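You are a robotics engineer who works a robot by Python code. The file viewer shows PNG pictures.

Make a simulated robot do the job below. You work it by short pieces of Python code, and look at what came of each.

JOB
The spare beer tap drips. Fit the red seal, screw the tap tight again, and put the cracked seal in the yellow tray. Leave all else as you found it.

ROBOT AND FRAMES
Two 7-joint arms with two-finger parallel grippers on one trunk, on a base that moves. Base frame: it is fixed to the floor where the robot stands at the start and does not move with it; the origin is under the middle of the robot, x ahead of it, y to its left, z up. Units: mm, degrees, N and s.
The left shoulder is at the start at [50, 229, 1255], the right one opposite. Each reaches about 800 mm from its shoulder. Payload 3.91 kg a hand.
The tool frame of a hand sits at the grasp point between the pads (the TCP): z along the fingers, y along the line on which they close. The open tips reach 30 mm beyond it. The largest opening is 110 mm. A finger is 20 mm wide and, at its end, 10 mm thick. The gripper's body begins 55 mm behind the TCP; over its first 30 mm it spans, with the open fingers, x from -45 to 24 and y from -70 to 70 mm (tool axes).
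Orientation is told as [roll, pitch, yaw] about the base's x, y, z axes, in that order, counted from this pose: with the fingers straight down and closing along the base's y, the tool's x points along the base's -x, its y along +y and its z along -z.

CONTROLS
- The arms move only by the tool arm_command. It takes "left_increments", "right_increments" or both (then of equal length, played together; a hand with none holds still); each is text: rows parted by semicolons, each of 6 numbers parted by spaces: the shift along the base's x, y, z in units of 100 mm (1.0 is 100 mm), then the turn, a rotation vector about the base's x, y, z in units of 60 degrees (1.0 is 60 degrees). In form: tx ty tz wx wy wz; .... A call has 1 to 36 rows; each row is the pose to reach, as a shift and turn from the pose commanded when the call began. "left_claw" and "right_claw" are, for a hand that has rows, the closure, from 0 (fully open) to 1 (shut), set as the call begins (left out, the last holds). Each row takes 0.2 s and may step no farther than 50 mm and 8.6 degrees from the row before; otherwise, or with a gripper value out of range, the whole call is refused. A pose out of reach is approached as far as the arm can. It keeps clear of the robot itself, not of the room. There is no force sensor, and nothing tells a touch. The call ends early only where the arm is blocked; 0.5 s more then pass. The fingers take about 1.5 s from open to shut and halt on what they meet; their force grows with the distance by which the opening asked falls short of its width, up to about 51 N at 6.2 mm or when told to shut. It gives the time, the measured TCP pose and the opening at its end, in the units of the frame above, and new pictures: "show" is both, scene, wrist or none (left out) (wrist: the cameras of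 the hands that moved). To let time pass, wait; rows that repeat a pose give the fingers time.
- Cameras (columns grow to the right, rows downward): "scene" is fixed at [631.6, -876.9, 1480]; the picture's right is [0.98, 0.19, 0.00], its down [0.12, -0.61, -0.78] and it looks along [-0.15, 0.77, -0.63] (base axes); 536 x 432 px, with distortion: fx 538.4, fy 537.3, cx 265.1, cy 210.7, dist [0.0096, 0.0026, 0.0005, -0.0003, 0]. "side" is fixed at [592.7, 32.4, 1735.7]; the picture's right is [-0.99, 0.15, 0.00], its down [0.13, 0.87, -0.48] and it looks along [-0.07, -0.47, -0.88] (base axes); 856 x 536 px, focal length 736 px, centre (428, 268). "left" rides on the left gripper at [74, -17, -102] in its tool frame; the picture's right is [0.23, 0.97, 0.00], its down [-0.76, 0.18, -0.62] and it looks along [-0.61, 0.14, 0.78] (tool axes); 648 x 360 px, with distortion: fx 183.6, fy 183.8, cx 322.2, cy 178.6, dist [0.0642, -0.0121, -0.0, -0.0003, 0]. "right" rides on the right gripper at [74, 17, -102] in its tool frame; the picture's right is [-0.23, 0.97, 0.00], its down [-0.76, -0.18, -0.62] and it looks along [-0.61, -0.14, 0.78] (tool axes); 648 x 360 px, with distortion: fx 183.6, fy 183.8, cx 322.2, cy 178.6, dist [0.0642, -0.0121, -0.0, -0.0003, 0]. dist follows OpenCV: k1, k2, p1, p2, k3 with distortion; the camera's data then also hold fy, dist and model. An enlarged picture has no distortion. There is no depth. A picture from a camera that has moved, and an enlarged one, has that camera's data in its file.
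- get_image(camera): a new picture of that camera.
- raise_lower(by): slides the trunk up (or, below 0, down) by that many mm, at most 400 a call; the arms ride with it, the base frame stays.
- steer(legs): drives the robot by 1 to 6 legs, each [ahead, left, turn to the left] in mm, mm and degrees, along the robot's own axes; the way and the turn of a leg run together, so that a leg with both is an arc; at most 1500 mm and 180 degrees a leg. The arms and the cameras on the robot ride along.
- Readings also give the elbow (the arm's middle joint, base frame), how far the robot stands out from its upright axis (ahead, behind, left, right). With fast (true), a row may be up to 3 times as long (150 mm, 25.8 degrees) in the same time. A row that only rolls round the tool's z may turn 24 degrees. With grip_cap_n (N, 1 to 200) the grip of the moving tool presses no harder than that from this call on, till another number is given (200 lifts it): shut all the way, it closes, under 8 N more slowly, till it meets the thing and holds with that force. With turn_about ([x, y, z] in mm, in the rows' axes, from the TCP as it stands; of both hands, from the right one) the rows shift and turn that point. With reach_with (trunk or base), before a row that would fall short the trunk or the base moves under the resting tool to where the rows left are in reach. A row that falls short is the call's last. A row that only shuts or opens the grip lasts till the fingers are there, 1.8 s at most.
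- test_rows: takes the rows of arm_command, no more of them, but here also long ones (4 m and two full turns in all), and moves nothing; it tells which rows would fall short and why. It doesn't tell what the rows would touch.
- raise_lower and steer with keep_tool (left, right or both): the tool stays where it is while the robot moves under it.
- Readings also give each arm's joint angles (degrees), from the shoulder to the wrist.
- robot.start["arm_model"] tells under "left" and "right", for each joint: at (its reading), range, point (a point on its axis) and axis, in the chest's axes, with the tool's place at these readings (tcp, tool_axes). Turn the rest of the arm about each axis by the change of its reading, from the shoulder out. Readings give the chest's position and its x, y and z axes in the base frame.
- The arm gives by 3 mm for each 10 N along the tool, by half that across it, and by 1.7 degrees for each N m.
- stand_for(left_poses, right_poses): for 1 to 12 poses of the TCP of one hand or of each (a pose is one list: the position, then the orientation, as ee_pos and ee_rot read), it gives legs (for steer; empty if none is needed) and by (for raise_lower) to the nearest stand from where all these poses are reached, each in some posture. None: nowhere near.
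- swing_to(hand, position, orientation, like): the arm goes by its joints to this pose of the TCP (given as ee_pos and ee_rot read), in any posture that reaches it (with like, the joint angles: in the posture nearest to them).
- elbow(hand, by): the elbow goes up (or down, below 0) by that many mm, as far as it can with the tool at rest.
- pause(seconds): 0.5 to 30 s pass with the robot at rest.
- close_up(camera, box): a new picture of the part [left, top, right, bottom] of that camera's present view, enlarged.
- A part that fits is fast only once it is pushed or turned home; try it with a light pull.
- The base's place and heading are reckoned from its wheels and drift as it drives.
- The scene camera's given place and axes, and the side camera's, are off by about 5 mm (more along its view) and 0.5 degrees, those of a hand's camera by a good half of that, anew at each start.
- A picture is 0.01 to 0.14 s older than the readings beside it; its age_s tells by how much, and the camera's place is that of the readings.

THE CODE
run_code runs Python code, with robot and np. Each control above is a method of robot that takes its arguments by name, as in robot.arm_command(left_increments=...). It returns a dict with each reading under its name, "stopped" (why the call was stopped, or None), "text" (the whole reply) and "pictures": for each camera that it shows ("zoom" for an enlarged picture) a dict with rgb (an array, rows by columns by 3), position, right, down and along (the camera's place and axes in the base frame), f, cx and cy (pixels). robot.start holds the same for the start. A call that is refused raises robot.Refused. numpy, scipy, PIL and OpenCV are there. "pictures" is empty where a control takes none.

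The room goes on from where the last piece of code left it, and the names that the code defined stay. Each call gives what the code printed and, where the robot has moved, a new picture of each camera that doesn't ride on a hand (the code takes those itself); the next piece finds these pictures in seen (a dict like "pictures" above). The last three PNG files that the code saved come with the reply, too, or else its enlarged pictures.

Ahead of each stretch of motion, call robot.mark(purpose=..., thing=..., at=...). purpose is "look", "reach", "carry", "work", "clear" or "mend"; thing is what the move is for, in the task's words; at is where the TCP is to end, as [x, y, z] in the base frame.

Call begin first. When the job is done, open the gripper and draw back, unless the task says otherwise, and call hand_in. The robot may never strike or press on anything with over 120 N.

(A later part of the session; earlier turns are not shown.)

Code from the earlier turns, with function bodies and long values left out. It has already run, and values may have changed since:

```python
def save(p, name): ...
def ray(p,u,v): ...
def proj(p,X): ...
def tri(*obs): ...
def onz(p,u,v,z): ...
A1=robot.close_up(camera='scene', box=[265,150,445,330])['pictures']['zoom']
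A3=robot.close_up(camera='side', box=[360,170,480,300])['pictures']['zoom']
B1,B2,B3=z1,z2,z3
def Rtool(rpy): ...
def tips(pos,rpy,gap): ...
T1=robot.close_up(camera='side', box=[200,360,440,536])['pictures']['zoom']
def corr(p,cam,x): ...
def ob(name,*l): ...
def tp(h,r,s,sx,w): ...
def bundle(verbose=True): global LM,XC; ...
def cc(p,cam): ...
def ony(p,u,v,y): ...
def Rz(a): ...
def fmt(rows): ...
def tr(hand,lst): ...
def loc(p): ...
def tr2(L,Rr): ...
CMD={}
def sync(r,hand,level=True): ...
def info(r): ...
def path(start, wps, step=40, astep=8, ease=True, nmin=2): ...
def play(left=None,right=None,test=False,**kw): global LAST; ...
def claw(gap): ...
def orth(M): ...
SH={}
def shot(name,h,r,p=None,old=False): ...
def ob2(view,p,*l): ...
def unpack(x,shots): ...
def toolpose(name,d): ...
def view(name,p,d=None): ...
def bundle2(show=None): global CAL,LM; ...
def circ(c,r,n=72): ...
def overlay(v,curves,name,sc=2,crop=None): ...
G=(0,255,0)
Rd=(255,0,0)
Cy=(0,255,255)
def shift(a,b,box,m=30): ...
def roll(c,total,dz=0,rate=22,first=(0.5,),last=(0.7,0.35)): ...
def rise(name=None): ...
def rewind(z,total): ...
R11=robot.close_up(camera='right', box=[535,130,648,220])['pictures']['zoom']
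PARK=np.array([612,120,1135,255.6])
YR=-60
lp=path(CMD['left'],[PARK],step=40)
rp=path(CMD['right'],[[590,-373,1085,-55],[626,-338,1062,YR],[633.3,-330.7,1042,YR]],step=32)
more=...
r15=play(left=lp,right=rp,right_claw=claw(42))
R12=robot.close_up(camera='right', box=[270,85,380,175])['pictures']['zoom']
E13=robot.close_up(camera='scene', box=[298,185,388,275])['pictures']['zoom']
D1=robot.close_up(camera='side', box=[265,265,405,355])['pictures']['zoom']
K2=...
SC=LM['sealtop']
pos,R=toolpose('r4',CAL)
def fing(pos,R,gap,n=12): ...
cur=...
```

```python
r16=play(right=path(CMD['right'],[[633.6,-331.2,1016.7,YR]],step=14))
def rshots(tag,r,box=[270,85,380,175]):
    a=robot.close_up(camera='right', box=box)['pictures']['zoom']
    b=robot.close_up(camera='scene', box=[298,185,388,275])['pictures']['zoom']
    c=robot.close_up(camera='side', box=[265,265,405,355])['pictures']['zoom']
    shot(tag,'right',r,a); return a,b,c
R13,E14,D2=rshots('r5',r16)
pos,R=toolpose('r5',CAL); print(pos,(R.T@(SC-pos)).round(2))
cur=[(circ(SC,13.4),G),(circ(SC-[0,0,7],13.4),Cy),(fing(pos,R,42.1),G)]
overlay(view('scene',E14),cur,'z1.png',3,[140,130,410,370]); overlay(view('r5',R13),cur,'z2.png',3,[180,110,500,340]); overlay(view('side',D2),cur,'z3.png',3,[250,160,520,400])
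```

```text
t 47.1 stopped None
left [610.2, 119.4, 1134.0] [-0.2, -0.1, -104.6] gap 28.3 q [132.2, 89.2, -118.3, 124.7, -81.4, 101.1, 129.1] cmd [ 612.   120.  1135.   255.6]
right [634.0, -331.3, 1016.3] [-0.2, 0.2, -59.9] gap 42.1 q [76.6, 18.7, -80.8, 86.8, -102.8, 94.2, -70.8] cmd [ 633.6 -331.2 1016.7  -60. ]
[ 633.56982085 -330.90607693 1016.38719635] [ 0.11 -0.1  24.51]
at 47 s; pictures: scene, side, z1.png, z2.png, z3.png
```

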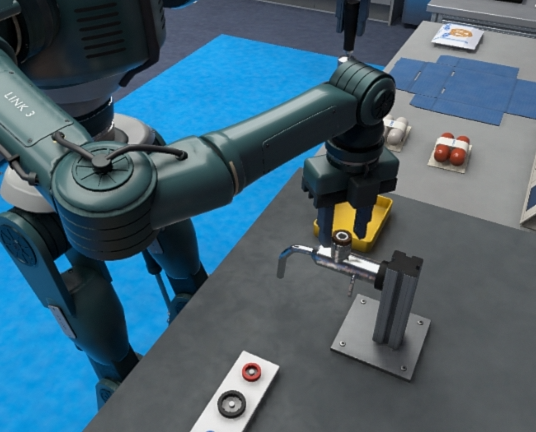

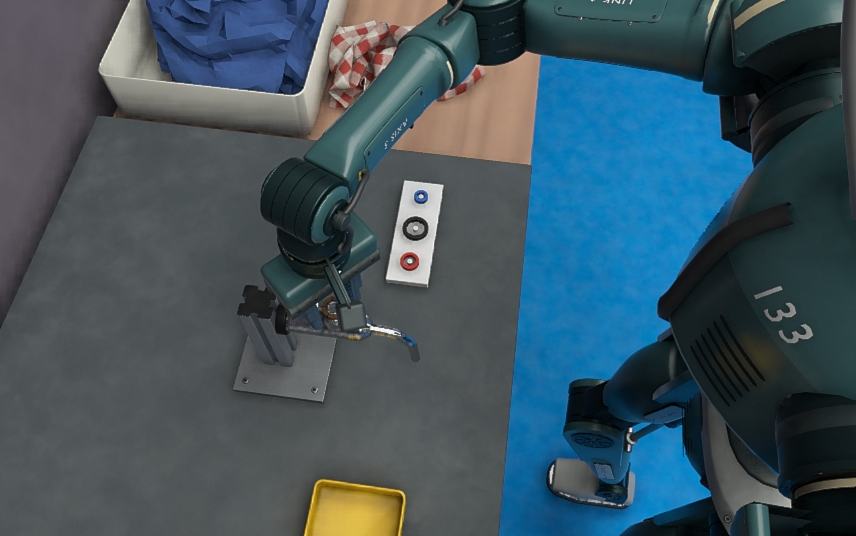

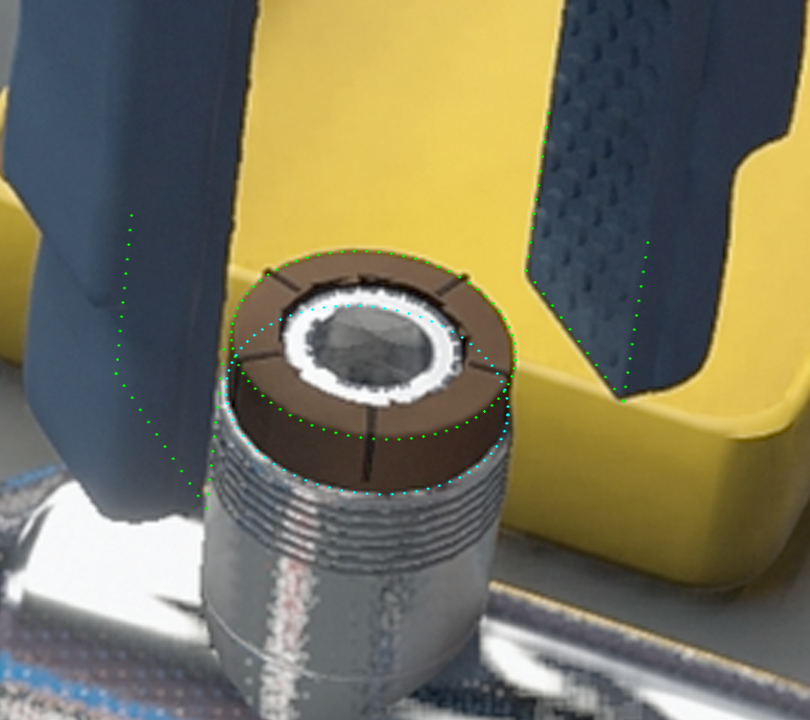

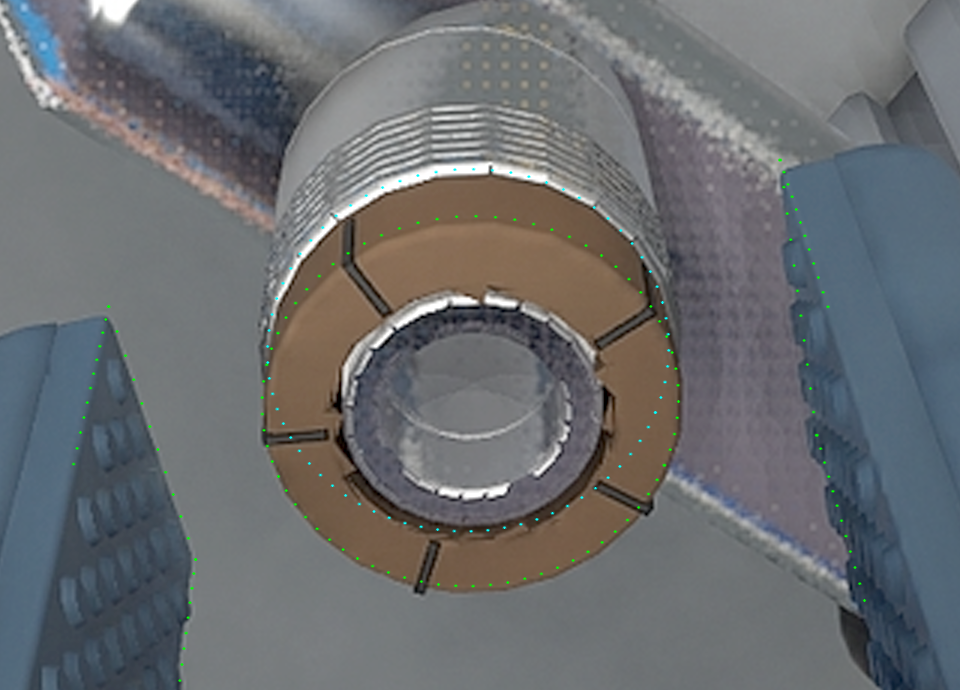

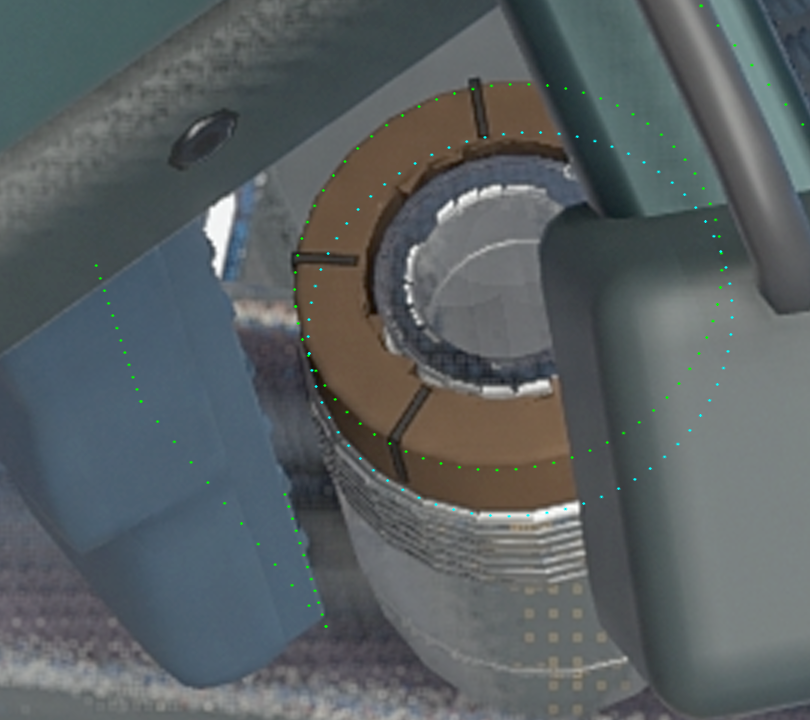

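```python
SEAT=CMD['right'].copy()
r17=play(right=[SEAT],right_claw=1.0,grip_cap_n=30)
R14,E15,D3=rshots('r6',r17); save(R14,'z1.png')
robot.mark(purpose='work',thing='cracked seal (pull off)',at=[633.6,-331,1040])
r18=play(right=[SEAT+[0,0,d,0] for d in (2,5,9,14,20,24)])
R15,E16,D4=rshots('r7',r18); save(R15,'z2.png'); save(E16,'z3.png')
```

```text
t 48.3 stopped None
left [610.1, 119.4, 1134.0] [-0.2, -0.1, -104.6] gap 28.3 q [132.2, 89.2, -118.3, 124.7, -81.4, 101.1, 129.1] cmd [ 612.   120.  1135.   255.6]
right [633.4, -331.4, 1015.5] [0.1, -0.1, -60.0] gap 26.1 q [76.6, 18.9, -80.8, 87.3, -103.0, 94.0, -70.6] cmd [ 633.6 -331.2 1016.7  -60. ]
t 49.8 stopped None
left [610.2, 119.5, 1134.0] [-0.2, -0.1, -104.6] gap 28.3 q [132.2, 89.2, -118.3, 124.7, -81.4, 101.1, 129.1] cmd [ 612.   120.  1135.   255.6]
right [632.3, -330.9, 1040.9] [0.2, -0.1, -60.0] gap 26.1 q [78.7, 19.0, -79.4, 88.0, -101.1, 96.2, -70.1] cmd [ 633.6 -331.2 1040.7  -60. ]
at 50 s; pictures: scene, side, z1.png, z2.png, z3.png
```

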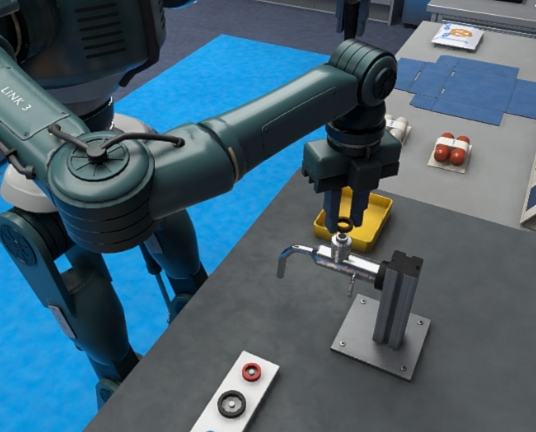

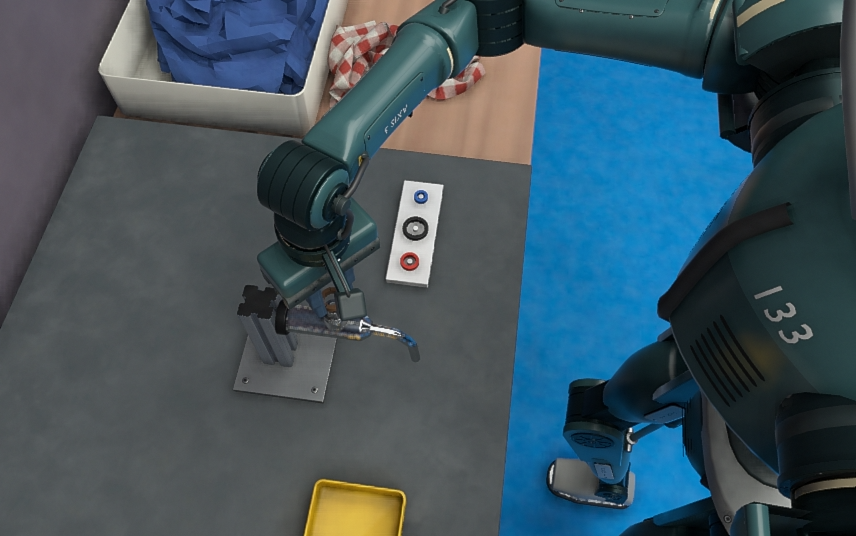

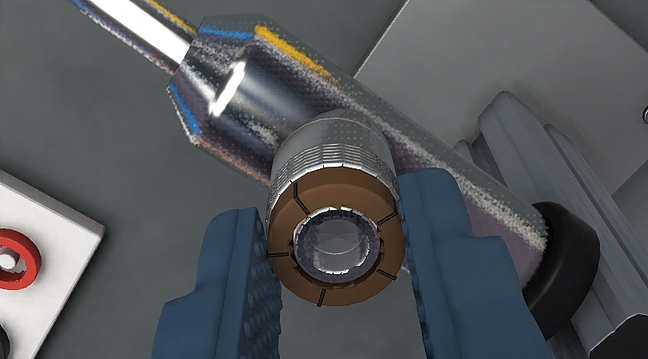

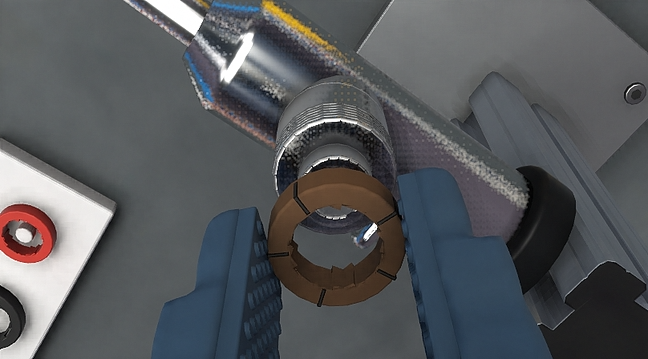

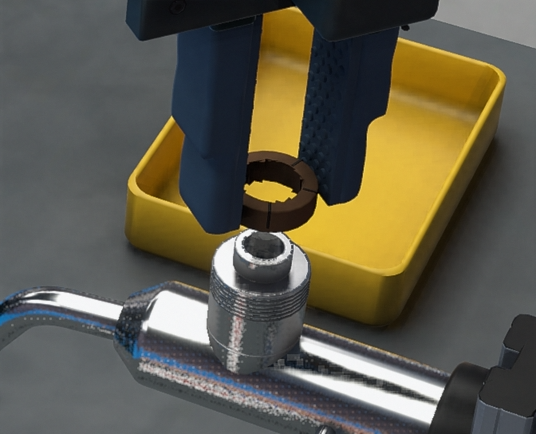

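```python
vs=view('scene',A1); vd=view('side',T1)
c1=tri((vs,171,180),(vd,684,402)); c2=tri((vs,303,223),(vd,422,367)); print(c1,c2)
zr=(c1[0][2]+c2[0][2])/2
c3=onz(vs,357,122,zr); print(c3, c1[0]+(c3-c2[0]))
TC=(c1[0]+c3)/2; print('tray centre',TC)
# lower edges: board bottom, plate bottom, tray bottom
vb=view('side',A3); 
def zof(v,u,w,xy):
    o,d=ray(v,u,w); t=((np.array(xy)-o[:2])@d[:2])/(d[:2]@d[:2]); return (o+t*d).round(1)
print('board bottom',zof(view('scene',B3),430,149,LM['bc2'][:2]),zof(vb,289,463,LM['bc2'][:2]))
print('tray bottom',zof(view('scene',E13),378,324,onz(view('scene',E13),388,275,zr)[:2]))
tp_=[[634,-322,1046,YR],[637,-285,1045,YR],[648,-165,960,YR],[652,-115,910,YR],[652,-110,885,YR]]
rp=path(CMD['right'],tp_,step=36); play(right=np.vstack([rp,[[652,-110,857,YR]]]),test=True)
```

```text
(array([ 584.3, -146.6,  848.9]), [0.3, 0.3]) (array([ 683.5, -176.6,  847.8]), [0.2, 0.2])
[723.  -49.9 848.4] [623.8 -19.9 849.5]
tray centre [653.65 -98.25 848.65]
board bottom [ 566.  -440.8  816.8] [ 566.3 -440.7  821.3]
tray bottom [ 680.3 -176.4  823.7]
11 rows: right hand would fall short: row 11 (row 11: the arm would meet the robot's body; short by 16.0 mm and 0.0 degrees; the last pose is in reach with the trunk moved by -100.0 mm; with reach_with the robot looks for a place from which the rows are in reach)
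at 50 s; pictures: scene, side
```

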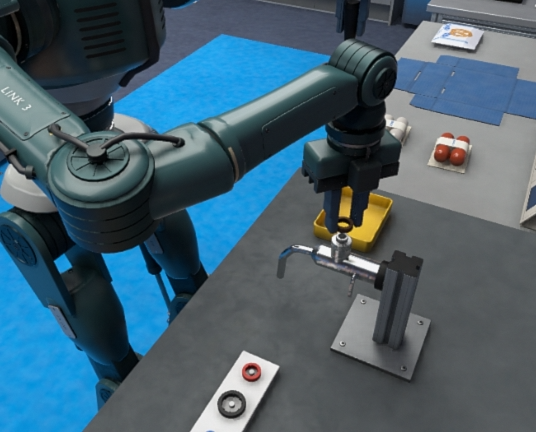

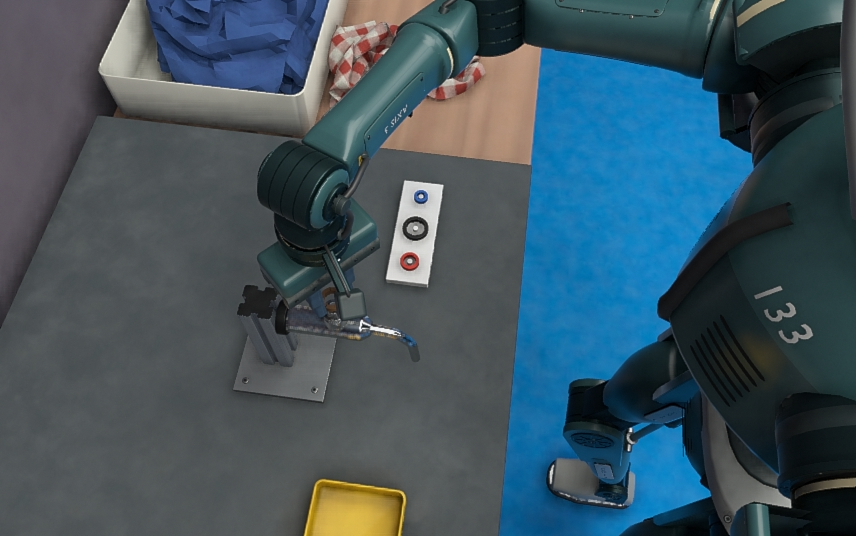

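```python
for xy in ([652,-122],[660,-124],[668,-126],[648,-118]):
    tp_=[[634,-322,1046,YR],[637,-285,1045,YR],[xy[0]-3,-175,965,YR],[xy[0],xy[1]-4,910,YR],[xy[0],xy[1],885,YR]]
    rp=path(CMD['right'],tp_,step=36); print(xy); play(right=np.vstack([rp,[[xy[0],xy[1],856,YR]]]),test=True)
```

```text
[652, -122]
11 rows: every row is in reach
[660, -124]
11 rows: right hand would fall short: row 11 (row 11: the arm would meet the robot's body; short by 5.0 mm and 0.0 degrees; the last pose is in reach with the trunk moved by -100.0 mm; with reach_with the robot looks for a place from which the rows are in reach)
[668, -126]
11 rows: right hand would fall short: row 11 (row 11: joint 2 at its end (1 is at the shoulder); short by 18.0 mm and 0.0 degrees; the last pose is in reach with the trunk moved by -150.0 mm; with reach_with the robot looks for a place from which the rows are in reach)
[648, -118]
11 rows: every row is in reach
at 50 s; pictures: scene, side
```

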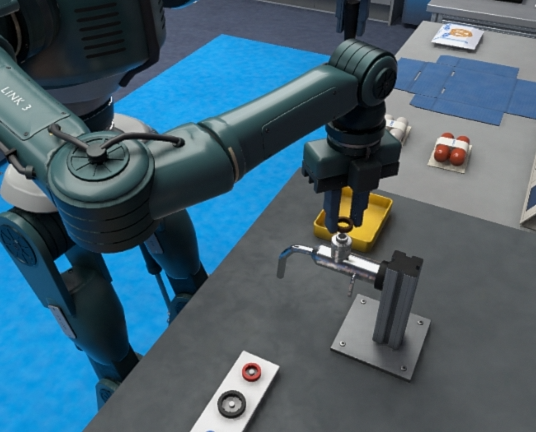

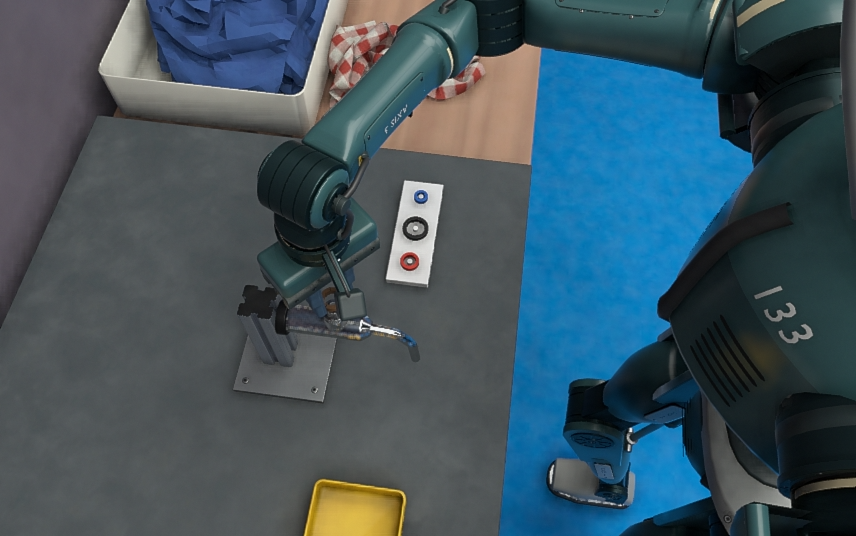

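```python
REST=np.array([465,-410,851.5,YR])
rp=path(CMD['right'],[[615,-340,1042,YR],[560,-368,1020,YR],[490,-400,950,YR],[467,-409,900,YR],[465,-410,866,YR]],step=36)
t=play(right=np.vstack([rp,[REST]]),test=True)
if 'every row' in t['text']:
    robot.mark(purpose='carry',thing='cracked seal (laid by until the tap is tight)',at=[465,-410,852])
    r19=play(right=rp)
    R16=robot.close_up(camera='right', box=[270,85,480,225])['pictures']['zoom']; save(R16,'z1.png')
    shot('r8','right',r19,R16)
    E17=robot.close_up(camera='scene', box=[160,300,300,412])['pictures']['zoom']; save(E17,'z2.png')
    D5=robot.close_up(camera='side', box=[380,210,520,320])['pictures']['zoom']; save(D5,'z3.png')
    print(proj(view('r8',R16),[LM['redpin'],LM['bc1'],LM['bc1']-[0,0,9]]))
```

```text
10 rows: every row is in reach
t 52.0 stopped None
left [610.2, 119.5, 1134.0] [-0.2, -0.1, -104.6] gap 28.3 q [132.2, 89.2, -118.3, 124.7, -81.4, 101.1, 129.2] cmd [ 612.   120.  1135.   255.6]
right [465.5, -410.2, 866.7] [0.0, 0.0, -60.0] gap 26.1 q [56.3, 46.7, -90.9, 115.5, -122.3, 77.7, -64.8] cmd [ 465. -410.  866.  -60.]
[[322.40389874 301.55425429]
 [315.35816235 203.42219942]
 [310.53346899 189.560112  ]]
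at 52 s; pictures: scene, side, z1.png, z2.png, z3.png
```

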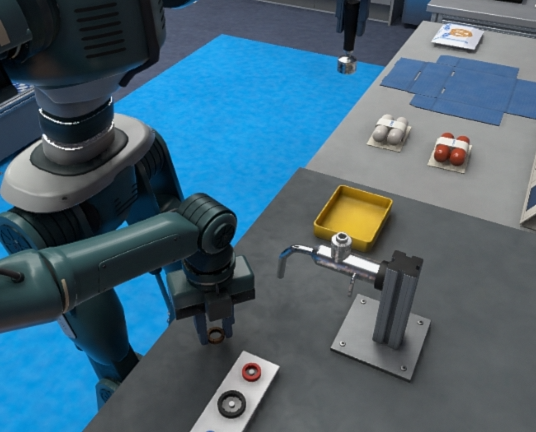

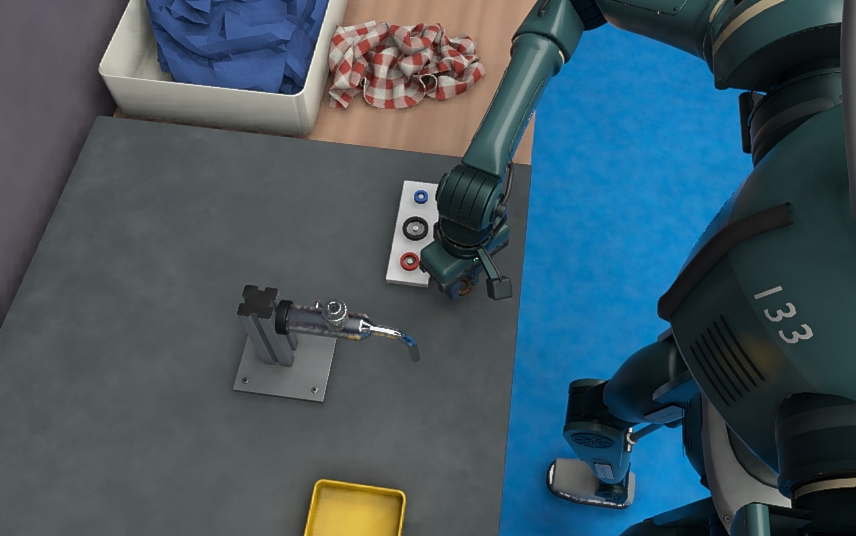

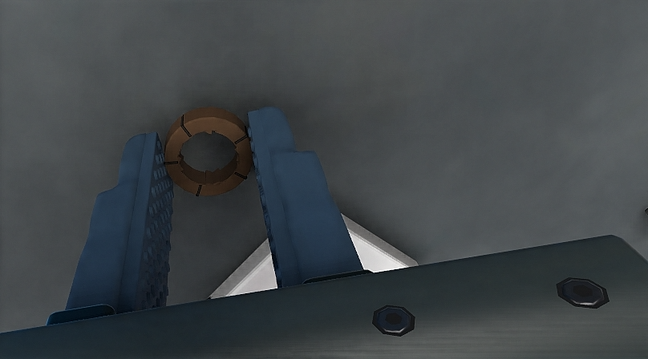

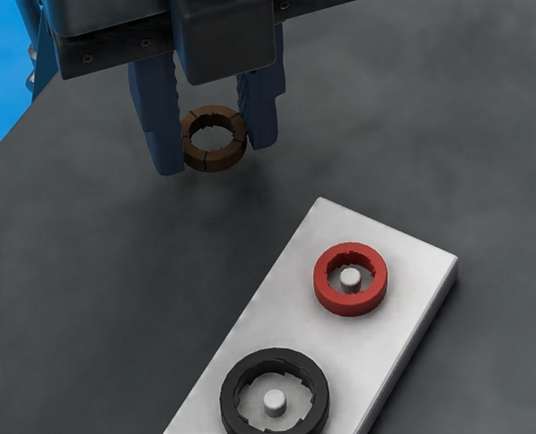

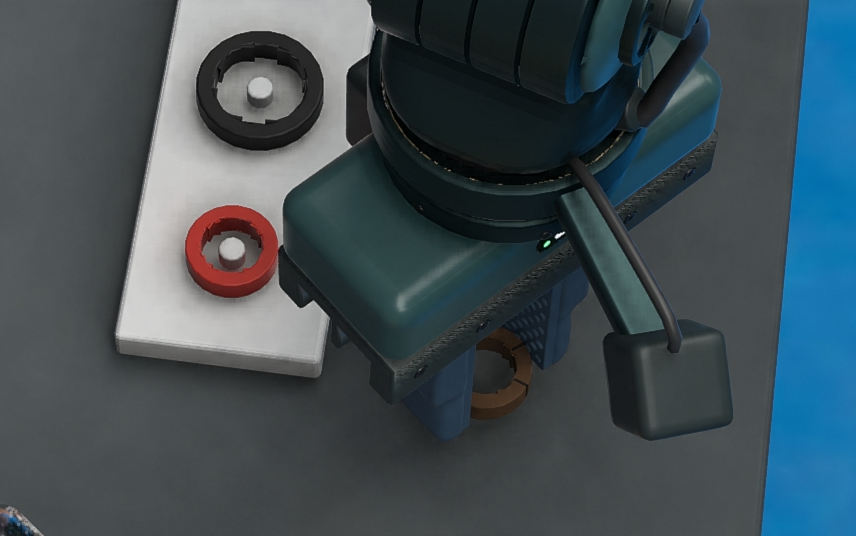

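```python
REST=np.array([465,-410,850.5,YR])
r20=play(right=[[465,-410,856,YR],REST])
r21=play(right=[REST],right_claw=claw(40))
R17=robot.close_up(camera='right', box=[270,85,380,175])['pictures']['zoom']; save(R17,'z3.png'); shot('r9','right',r21,R17)
vs=view('scene',E17); vd=view('side',D5)
RC,e=tri((vs,351,272),(vd,232,246)); print('red top centre',RC,e)
robot.mark(purpose='reach',thing='red seal',at=[529.5,-460.7,861])
rp=path(CMD['right'],[[465,-410,872,YR],[475,-418,888,YR],[515,-449,892,YR],[529.5,-460.7,880,YR]],step=24)
r22=play(right=rp)
R18=robot.close_up(camera='right', box=[270,85,380,175])['pictures']['zoom']; save(R18,'z1.png'); shot('r10','right',r22,R18)
E18=robot.close_up(camera='scene', box=[200,320,290,410])['pictures']['zoom']; save(E18,'z2.png')
D6=robot.close_up(camera='side', box=[350,215,490,305])['pictures']['zoom']; save(D6,'z3.png')
print(proj(view('r10',R18),[LM['redpin'],RC]))
```

```text
t 52.7 stopped None
left [610.0, 119.5, 1134.2] [-0.2, -0.1, -104.6] gap 28.3 q [132.2, 89.2, -118.3, 124.7, -81.4, 101.1, 129.2] cmd [ 612.   120.  1135.   255.6]
right [464.6, -409.2, 850.9] [0.0, 0.0, -60.0] gap 26.1 q [55.0, 46.0, -91.6, 113.7, -123.8, 76.2, -65.2] cmd [ 465.  -410.   850.5  -60. ]
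t 53.3 stopped None
left [610.2, 119.5, 1133.9] [-0.2, -0.1, -104.6] gap 28.3 q [132.2, 89.2, -118.3, 124.7, -81.4, 101.1, 129.2] cmd [ 612.   120.  1135.   255.6]
right [466.2, -409.3, 850.9] [0.0, 0.0, -60.0] gap 40.0 q [54.9, 45.9, -91.7, 113.6, -123.9, 76.0, -65.2] cmd [ 465.  -410.   850.5  -60. ]
red top centre [ 529.7 -460.4  838.8] [0.1, 0.1]
t 54.9 stopped None
left [610.2, 119.5, 1134.0] [-0.2, -0.1, -104.6] gap 28.3 q [132.2, 89.2, -118.3, 124.7, -81.4, 101.1, 129.2] cmd [ 612.   120.  1135.   255.6]
right [530.6, -460.2, 880.2] [-0.1, 0.1, -60.0] gap 40.0 q [60.9, 45.6, -87.0, 102.2, -113.9, 77.1, -78.6] cmd [ 529.5 -460.7  880.   -60. ]
[[328.21159786 206.82615732]
 [329.65603137 209.93160976]]
at 55 s; pictures: scene, side, z1.png, z2.png, z3.png
```

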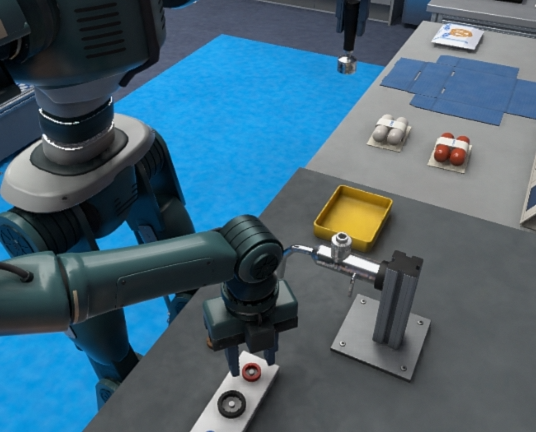

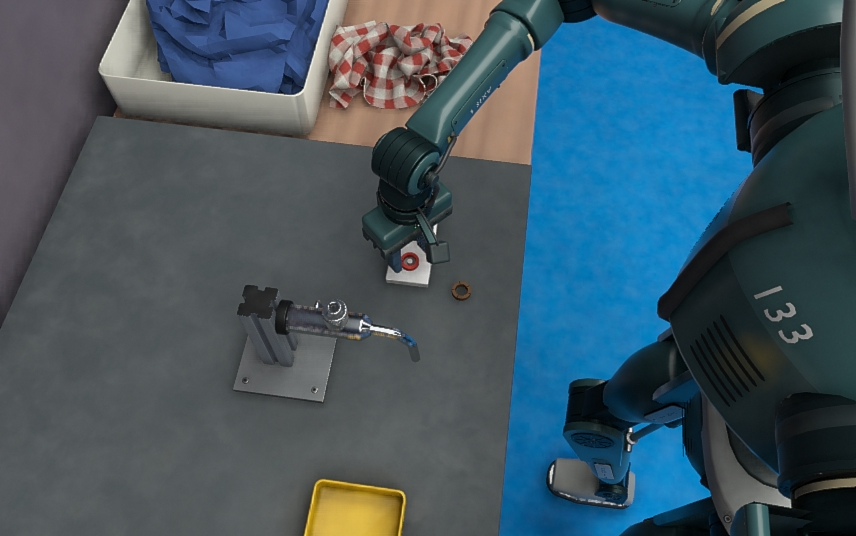

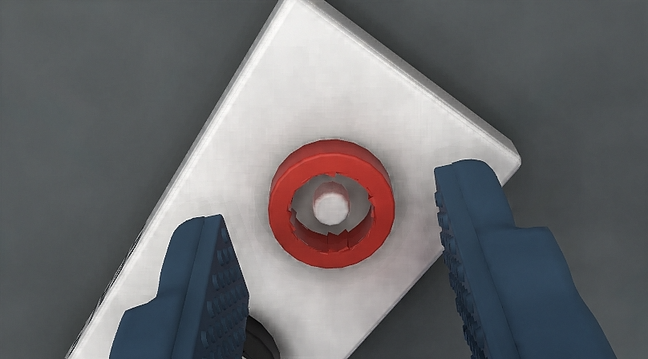

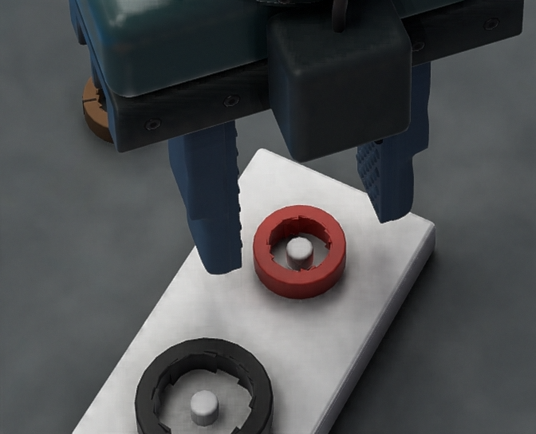

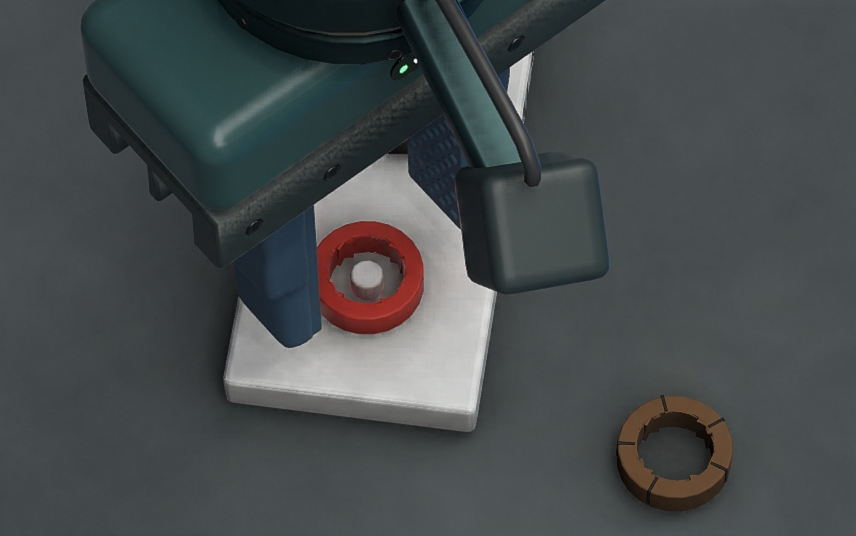

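```python
ob2('r10',R18,('redtop',331.5,210,1.2),('redpin',331,208,1.2),('bc2',523,164,3))
ob2('scene',E18,('redtop',300.5,243,1.2),('redpin',300,247,1.5)); ob2('side',D6,('redtop',369.5,270,1.5),('redpin',367,273,1.5))
K2+=[('scene',E18,'r10',(1,1,0),357,185,2.5),('scene',E18,'r10',(1,-1,0),381,223,2.5),('scene',E18,'r10',(-1,-1,0),241,268,2.5),
     ('side',D6,'r10',(1,1,0),322,331,3),('side',D6,'r10',(-1,-1,0),409,174,3)]
keep={k:SH.pop(k) for k in ('r5','r6','r7','r8','r9')}
bundle2(); SH.update(keep)
RC=LM['redtop']; SC=LM['sealtop']; pos,R=toolpose('r10',CAL); print('tool',pos.round(2),'seal in tool',(R.T@(RC-pos)).round(2))
cur=[(circ(RC,13.4),G),(circ(RC-[0,0,7],13.4),Cy),(fing(pos,R,40),G)]
overlay(view('scene',E18),cur,'z1.png',3,[180,130,450,330]); overlay(view('r10',R18),cur,'z2.png',3,[180,110,500,320]); overlay(view('side',D6),cur,'z3.png',3,[230,140,500,370])
```

```text
[[  1.52   4.3  -11.68  -0.34   0.38   0.36]
 [  2.35   1.24  -7.24  -0.25   0.29   0.14]
 [ -2.34  -1.91   3.89  -0.1   -0.08   0.14]
 [ -4.28   4.39   1.91  -0.33   0.02  -0.02]] tip [ 0.84 -0.23  0.78] drift [-4.23  0.41 -0.45] cost 42.1 194
l0 [-0.11 -0.04 -0.31  0.03 -0.02 -0.03]
r0 [ 0.06  0.08  0.05  0.   -0.02  0.03]
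l1 [-0.63 -0.12  0.15 -0.02  0.06 -0.04]
r1 [ 0.17  0.02 -0.07  0.04  0.01 -0.05]
l2 [ 0.73  0.08  0.16  0.01 -0.04  0.06]
r4 [ 0.12 -0.03  0.11 -0.05  0.01  0.03]
r10 [-0.33  0.05 -0.1  -0.01  0.01  0.01]
bc1 [ 510.5 -423.4  828.9] [0.7 0.8 1.7]
bc2 [ 567.  -441.2  830. ] [0.6 0.7 1.7]
blackpin [ 513.7 -513.2  836.9] [0.6 0.7 1.6]
bluepin [ 497.2 -566.1  836.5] [0.7 1.3 2.1]
bonnettop [ 633.9 -330.7  994.6] [0.8 0.9 1.7]
handletop [ 633.2 -331.1 1104.8] [0.6 0.6 1.4]
posttop [ 718.7 -356.9  979.6] [0.7 0.8 1.6]
redpin [ 529.9 -460.7  837.2] [0.5 0.5 1.5]
redtop [ 529.8 -460.4  838.8] [0.5 0.6 1.5]
screw1 [ 679.5 -297.2  827.9] [0.7 0.7 1.7]
screw2 [ 767.2 -324.4  828.6] [0.8 0.7 1.9]
screw3 [ 652.  -384.8  827.5] [1.1 0.9 1.9]
sealtop [ 633.5 -330.9  992. ] [0.5 0.5 1.4]
spout [ 546.1 -303.1  867.8] [1.1 1.  2. ]
tcL [534.4  78.1 813.2] [2.5 2.4 3.9]
tcR [ 318.6 -611.9  811.1] [1.5 2.9 4.6]
res 68 bc2 r4 [-2.6  7. ]
resK 37 scene [  0.7 -14.5]
tool [ 530.43 -459.86  879.46] seal in tool [-0.21 -0.71 40.65]
at 55 s; pictures: z1.png, z2.png, z3.png
```

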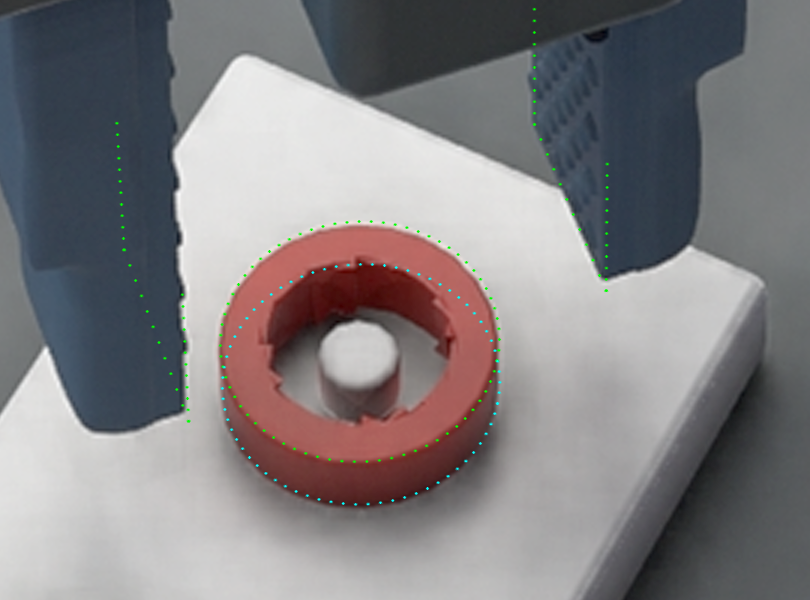

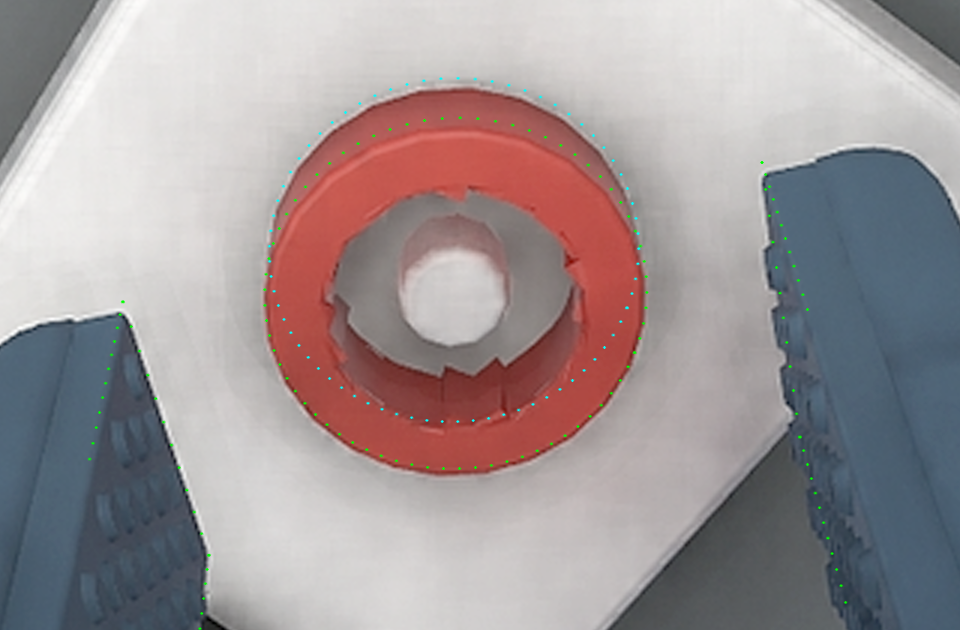

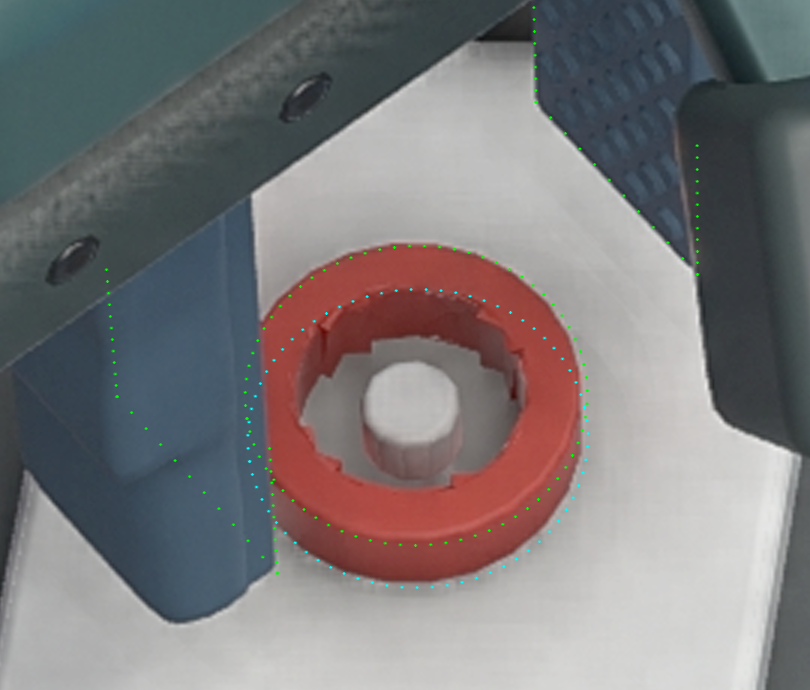

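```python
K2[37]=('scene',E18,'r10',(1,1,0),357,170,3)
keep={k:SH.pop(k) for k in ('r5','r6','r7','r8','r9')}
import io,contextlib
with contextlib.redirect_stdout(io.StringIO()): bundle2()
SH.update(keep)
RC=LM['redtop']; SC=LM['sealtop']; pos,R=toolpose('r10',CAL); d=R.T@(RC-pos); print('seal in tool',d.round(2))
mv=R@(d-[0,0,24.6]); print(mv)
c=CMD['right']+[mv[0],mv[1],mv[2],0]
r23=play(right=path(CMD['right'],[c],step=10))
r24=play(right=[c],right_claw=1.0,grip_cap_n=30)
R19=robot.close_up(camera='right', box=[270,85,380,175])['pictures']['zoom']; save(R19,'z1.png'); shot('r11','right',r24,R19)
E19=robot.close_up(camera='scene', box=[200,320,290,410])['pictures']['zoom']; save(E19,'z2.png')
```

```text
seal in tool [-0.43 -0.79 41.11]
[ -0.50173525  -0.75808061 -16.50730488]
t 55.8 stopped None
left [610.2, 119.4, 1134.0] [-0.2, -0.1, -104.6] gap 28.3 q [132.2, 89.2, -118.3, 124.7, -81.4, 101.1, 129.2] cmd [ 612.   120.  1135.   255.6]
right [530.2, -461.3, 863.1] [-0.1, 0.0, -60.0] gap 40.0 q [59.5, 45.0, -87.7, 100.4, -115.3, 75.2, -79.1] cmd [ 529.  -461.5  863.5  -60. ]
t 57.0 stopped None
left [610.2, 119.5, 1134.0] [-0.2, -0.1, -104.6] gap 28.3 q [132.2, 89.2, -118.3, 124.7, -81.4, 101.1, 129.1] cmd [ 612.   120.  1135.   255.6]
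right [527.7, -461.3, 863.6] [-0.1, 0.0, -60.0] gap 26.0 q [59.4, 45.1, -87.8, 100.6, -115.3, 75.2, -79.1] cmd [ 529.  -461.5  863.5  -60. ]
at 57 s; pictures: scene, side, z1.png, z2.png
```

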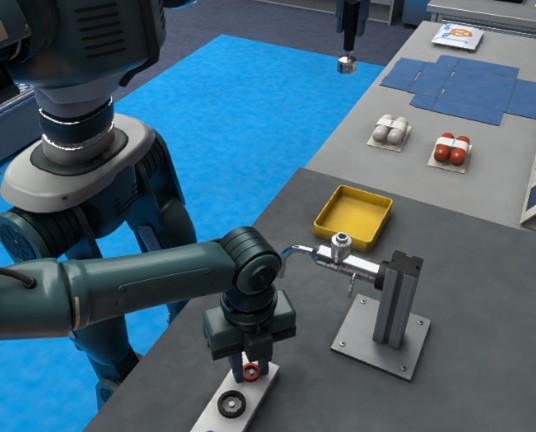

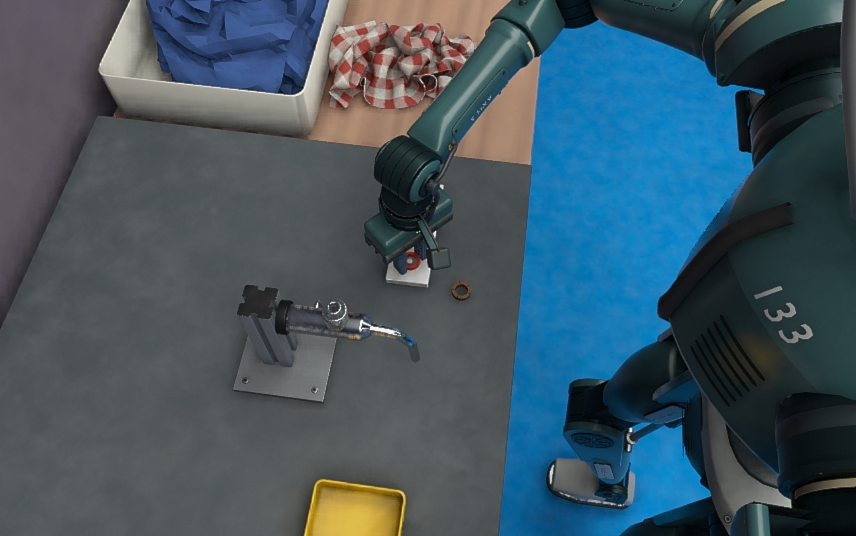

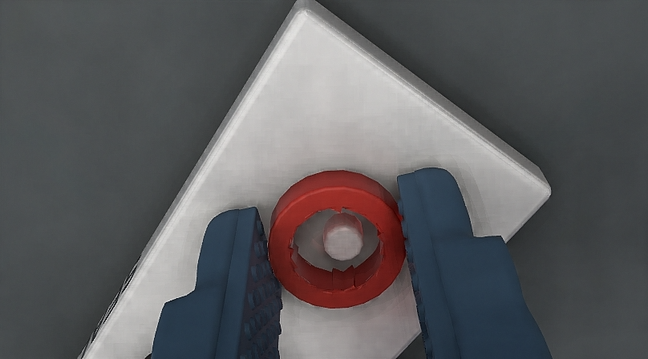

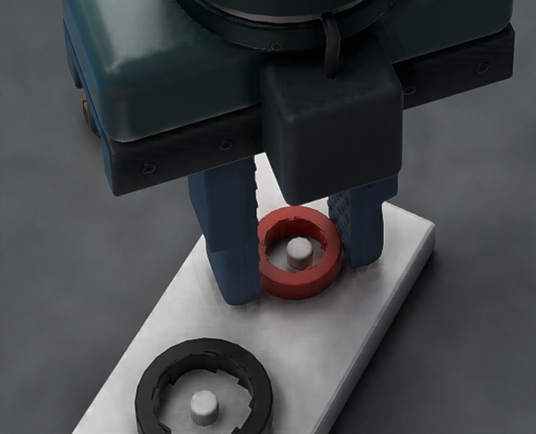

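```python
robot.mark(purpose='carry',thing='red seal',at=[633.6,-331.2,1016])
c=CMD['right'].copy()
rp=np.vstack([[c+[0,0,7,0],c+[0,0,22,0]],path(c+[0,0,22,0],[[542,-446,955,YR],[585,-392,1030,YR],[618,-350,1046,YR],[631,-334.5,1041,YR]],step=34,ease=False),[[633.6,-331.2,1034,YR],[633.6,-331.2,1028,YR]]])
t=play(right=rp,test=True)
r25=play(right=rp)
R20,E20,D7=rshots('r12',r25)
pos,R=toolpose('r12',CAL); print(pos,(R.T@(SC-pos)).round(2))
HC=pos+R@np.array([-0.2,0,24.7])
cur=[(circ(HC,13.4),G),(circ(SC,8),Cy),(circ(SC-[0,0,7],14),(255,255,0))]
overlay(view('scene',E20),cur,'z1.png',4,[170,160,370,340]); overlay(view('r12',R20),cur,'z2.png',4,[230,110,450,320]); overlay(view('side',D7),cur,'z3.png',3,[280,140,540,380])
```

```text
12 rows: every row is in reach
t 59.8 stopped None
left [610.3, 119.5, 1134.0] [-0.2, -0.1, -104.6] gap 28.3 q [132.5, 89.0, -118.0, 124.6, -81.0, 101.5, 129.2] cmd [ 612.   120.  1135.   255.6]
right [634.8, -331.9, 1028.5] [-0.1, 0.0, -60.0] gap 26.0 q [79.1, 19.0, -81.6, 87.4, -100.6, 94.3, -70.3] cmd [ 633.6 -331.2 1028.   -60. ]
[ 634.14474353 -331.80378101 1027.79465389] [ 1.080e+00 -3.000e-02  3.592e+01]
at 60 s; pictures: scene, side, z1.png, z2.png, z3.png
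```

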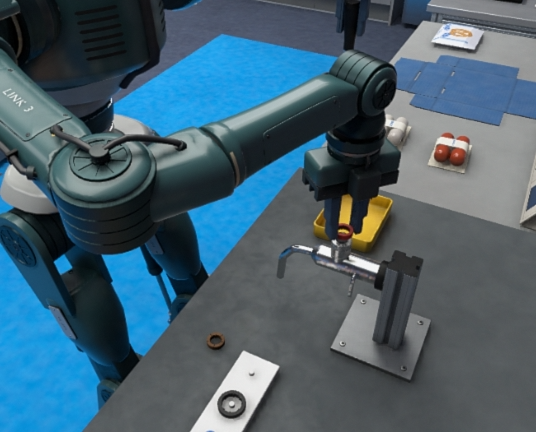

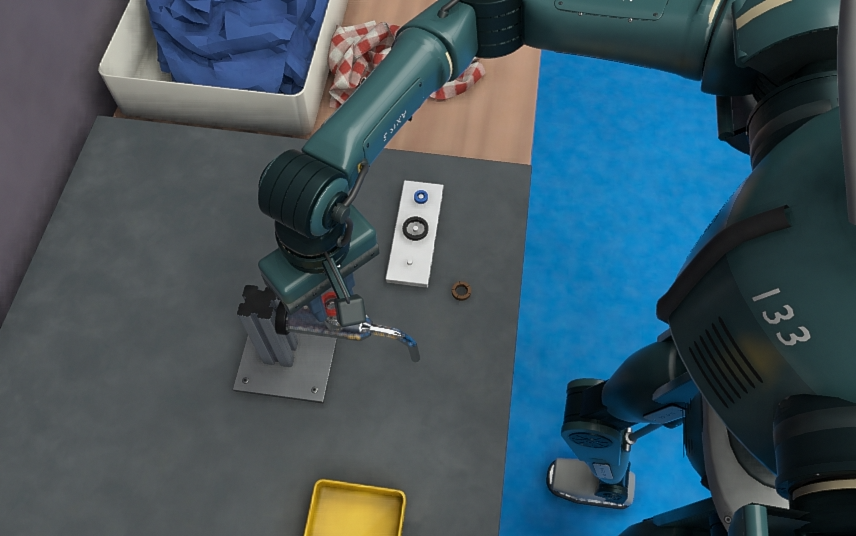

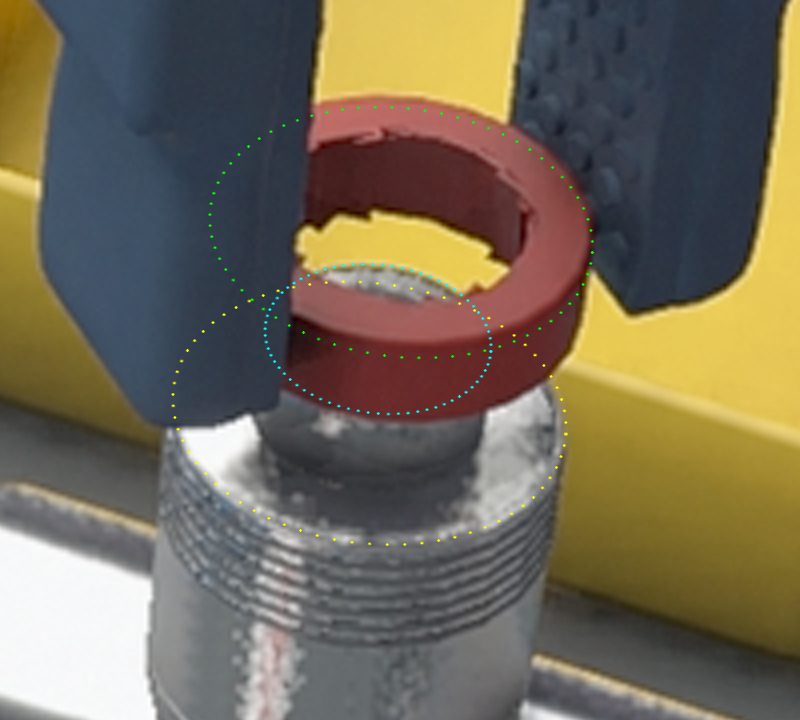

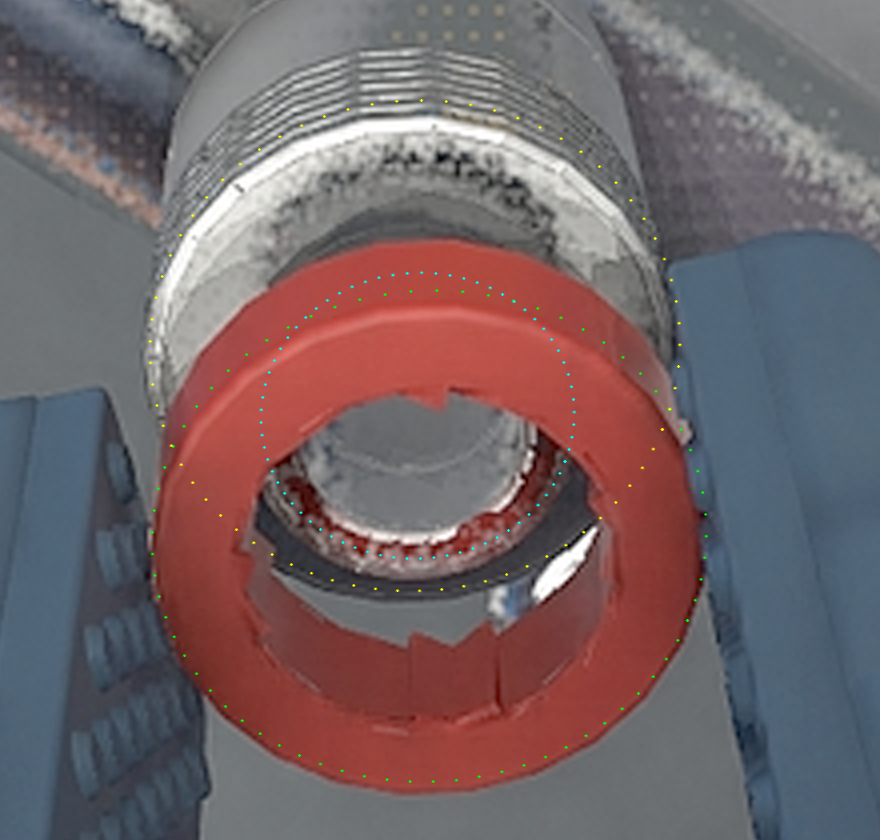

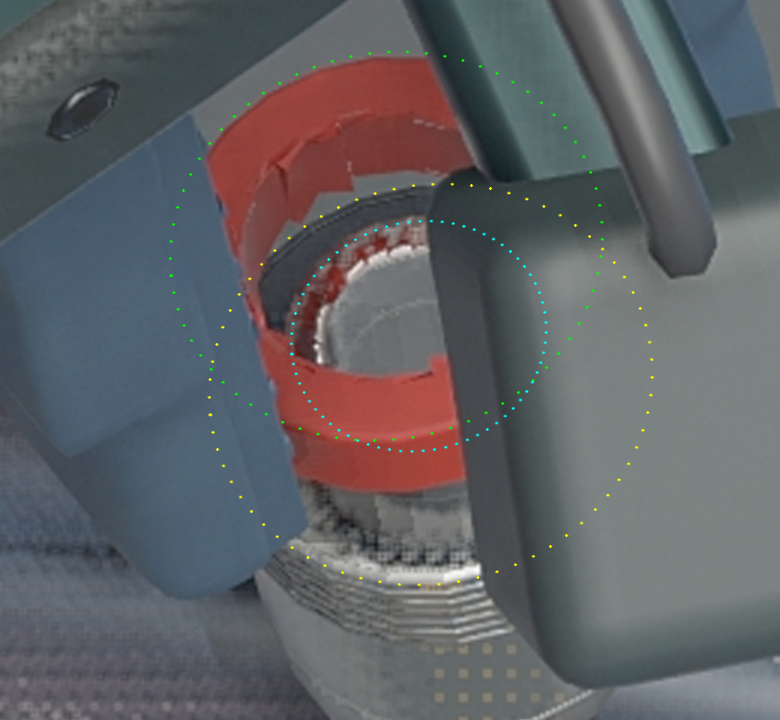

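```python
r26=play(right=[[632.9,-330.3,1026,YR],[632.8,-330.3,1023.8,YR]])
R21,E21,D8=rshots('r13',r26)
pos,R=toolpose('r13',CAL); print(pos,(R.T@(SC-pos)).round(2))
HC=np.array([SC[0],SC[1],SC[2]+8.0])
cur=[(circ(HC,13.3),G),(circ(SC-[0,0,7],14),(255,255,0))]
overlay(view('scene',E21),cur,'z1.png',4,[170,160,370,340]); overlay(view('r13',R21),cur,'z2.png',4,[230,110,450,320]); overlay(view('side',D8),cur,'z3.png',3,[280,140,540,380])
```

```text
t 60.6 stopped None
left [610.2, 119.5, 1134.0] [-0.2, -0.1, -104.6] gap 28.3 q [132.5, 89.1, -118.0, 124.6, -81.0, 101.5, 129.2] cmd [ 612.   120.  1135.   255.6]
right [632.8, -330.5, 1024.2] [-0.1, 0.0, -60.0] gap 26.0 q [78.7, 19.1, -81.9, 87.6, -100.9, 93.9, -70.1] cmd [ 632.8 -330.3 1023.8  -60. ]
[ 632.67409382 -330.61466589 1023.31226051] [-0.71  0.62 31.44]
at 61 s; pictures: scene, side, z1.png, z2.png, z3.png
```

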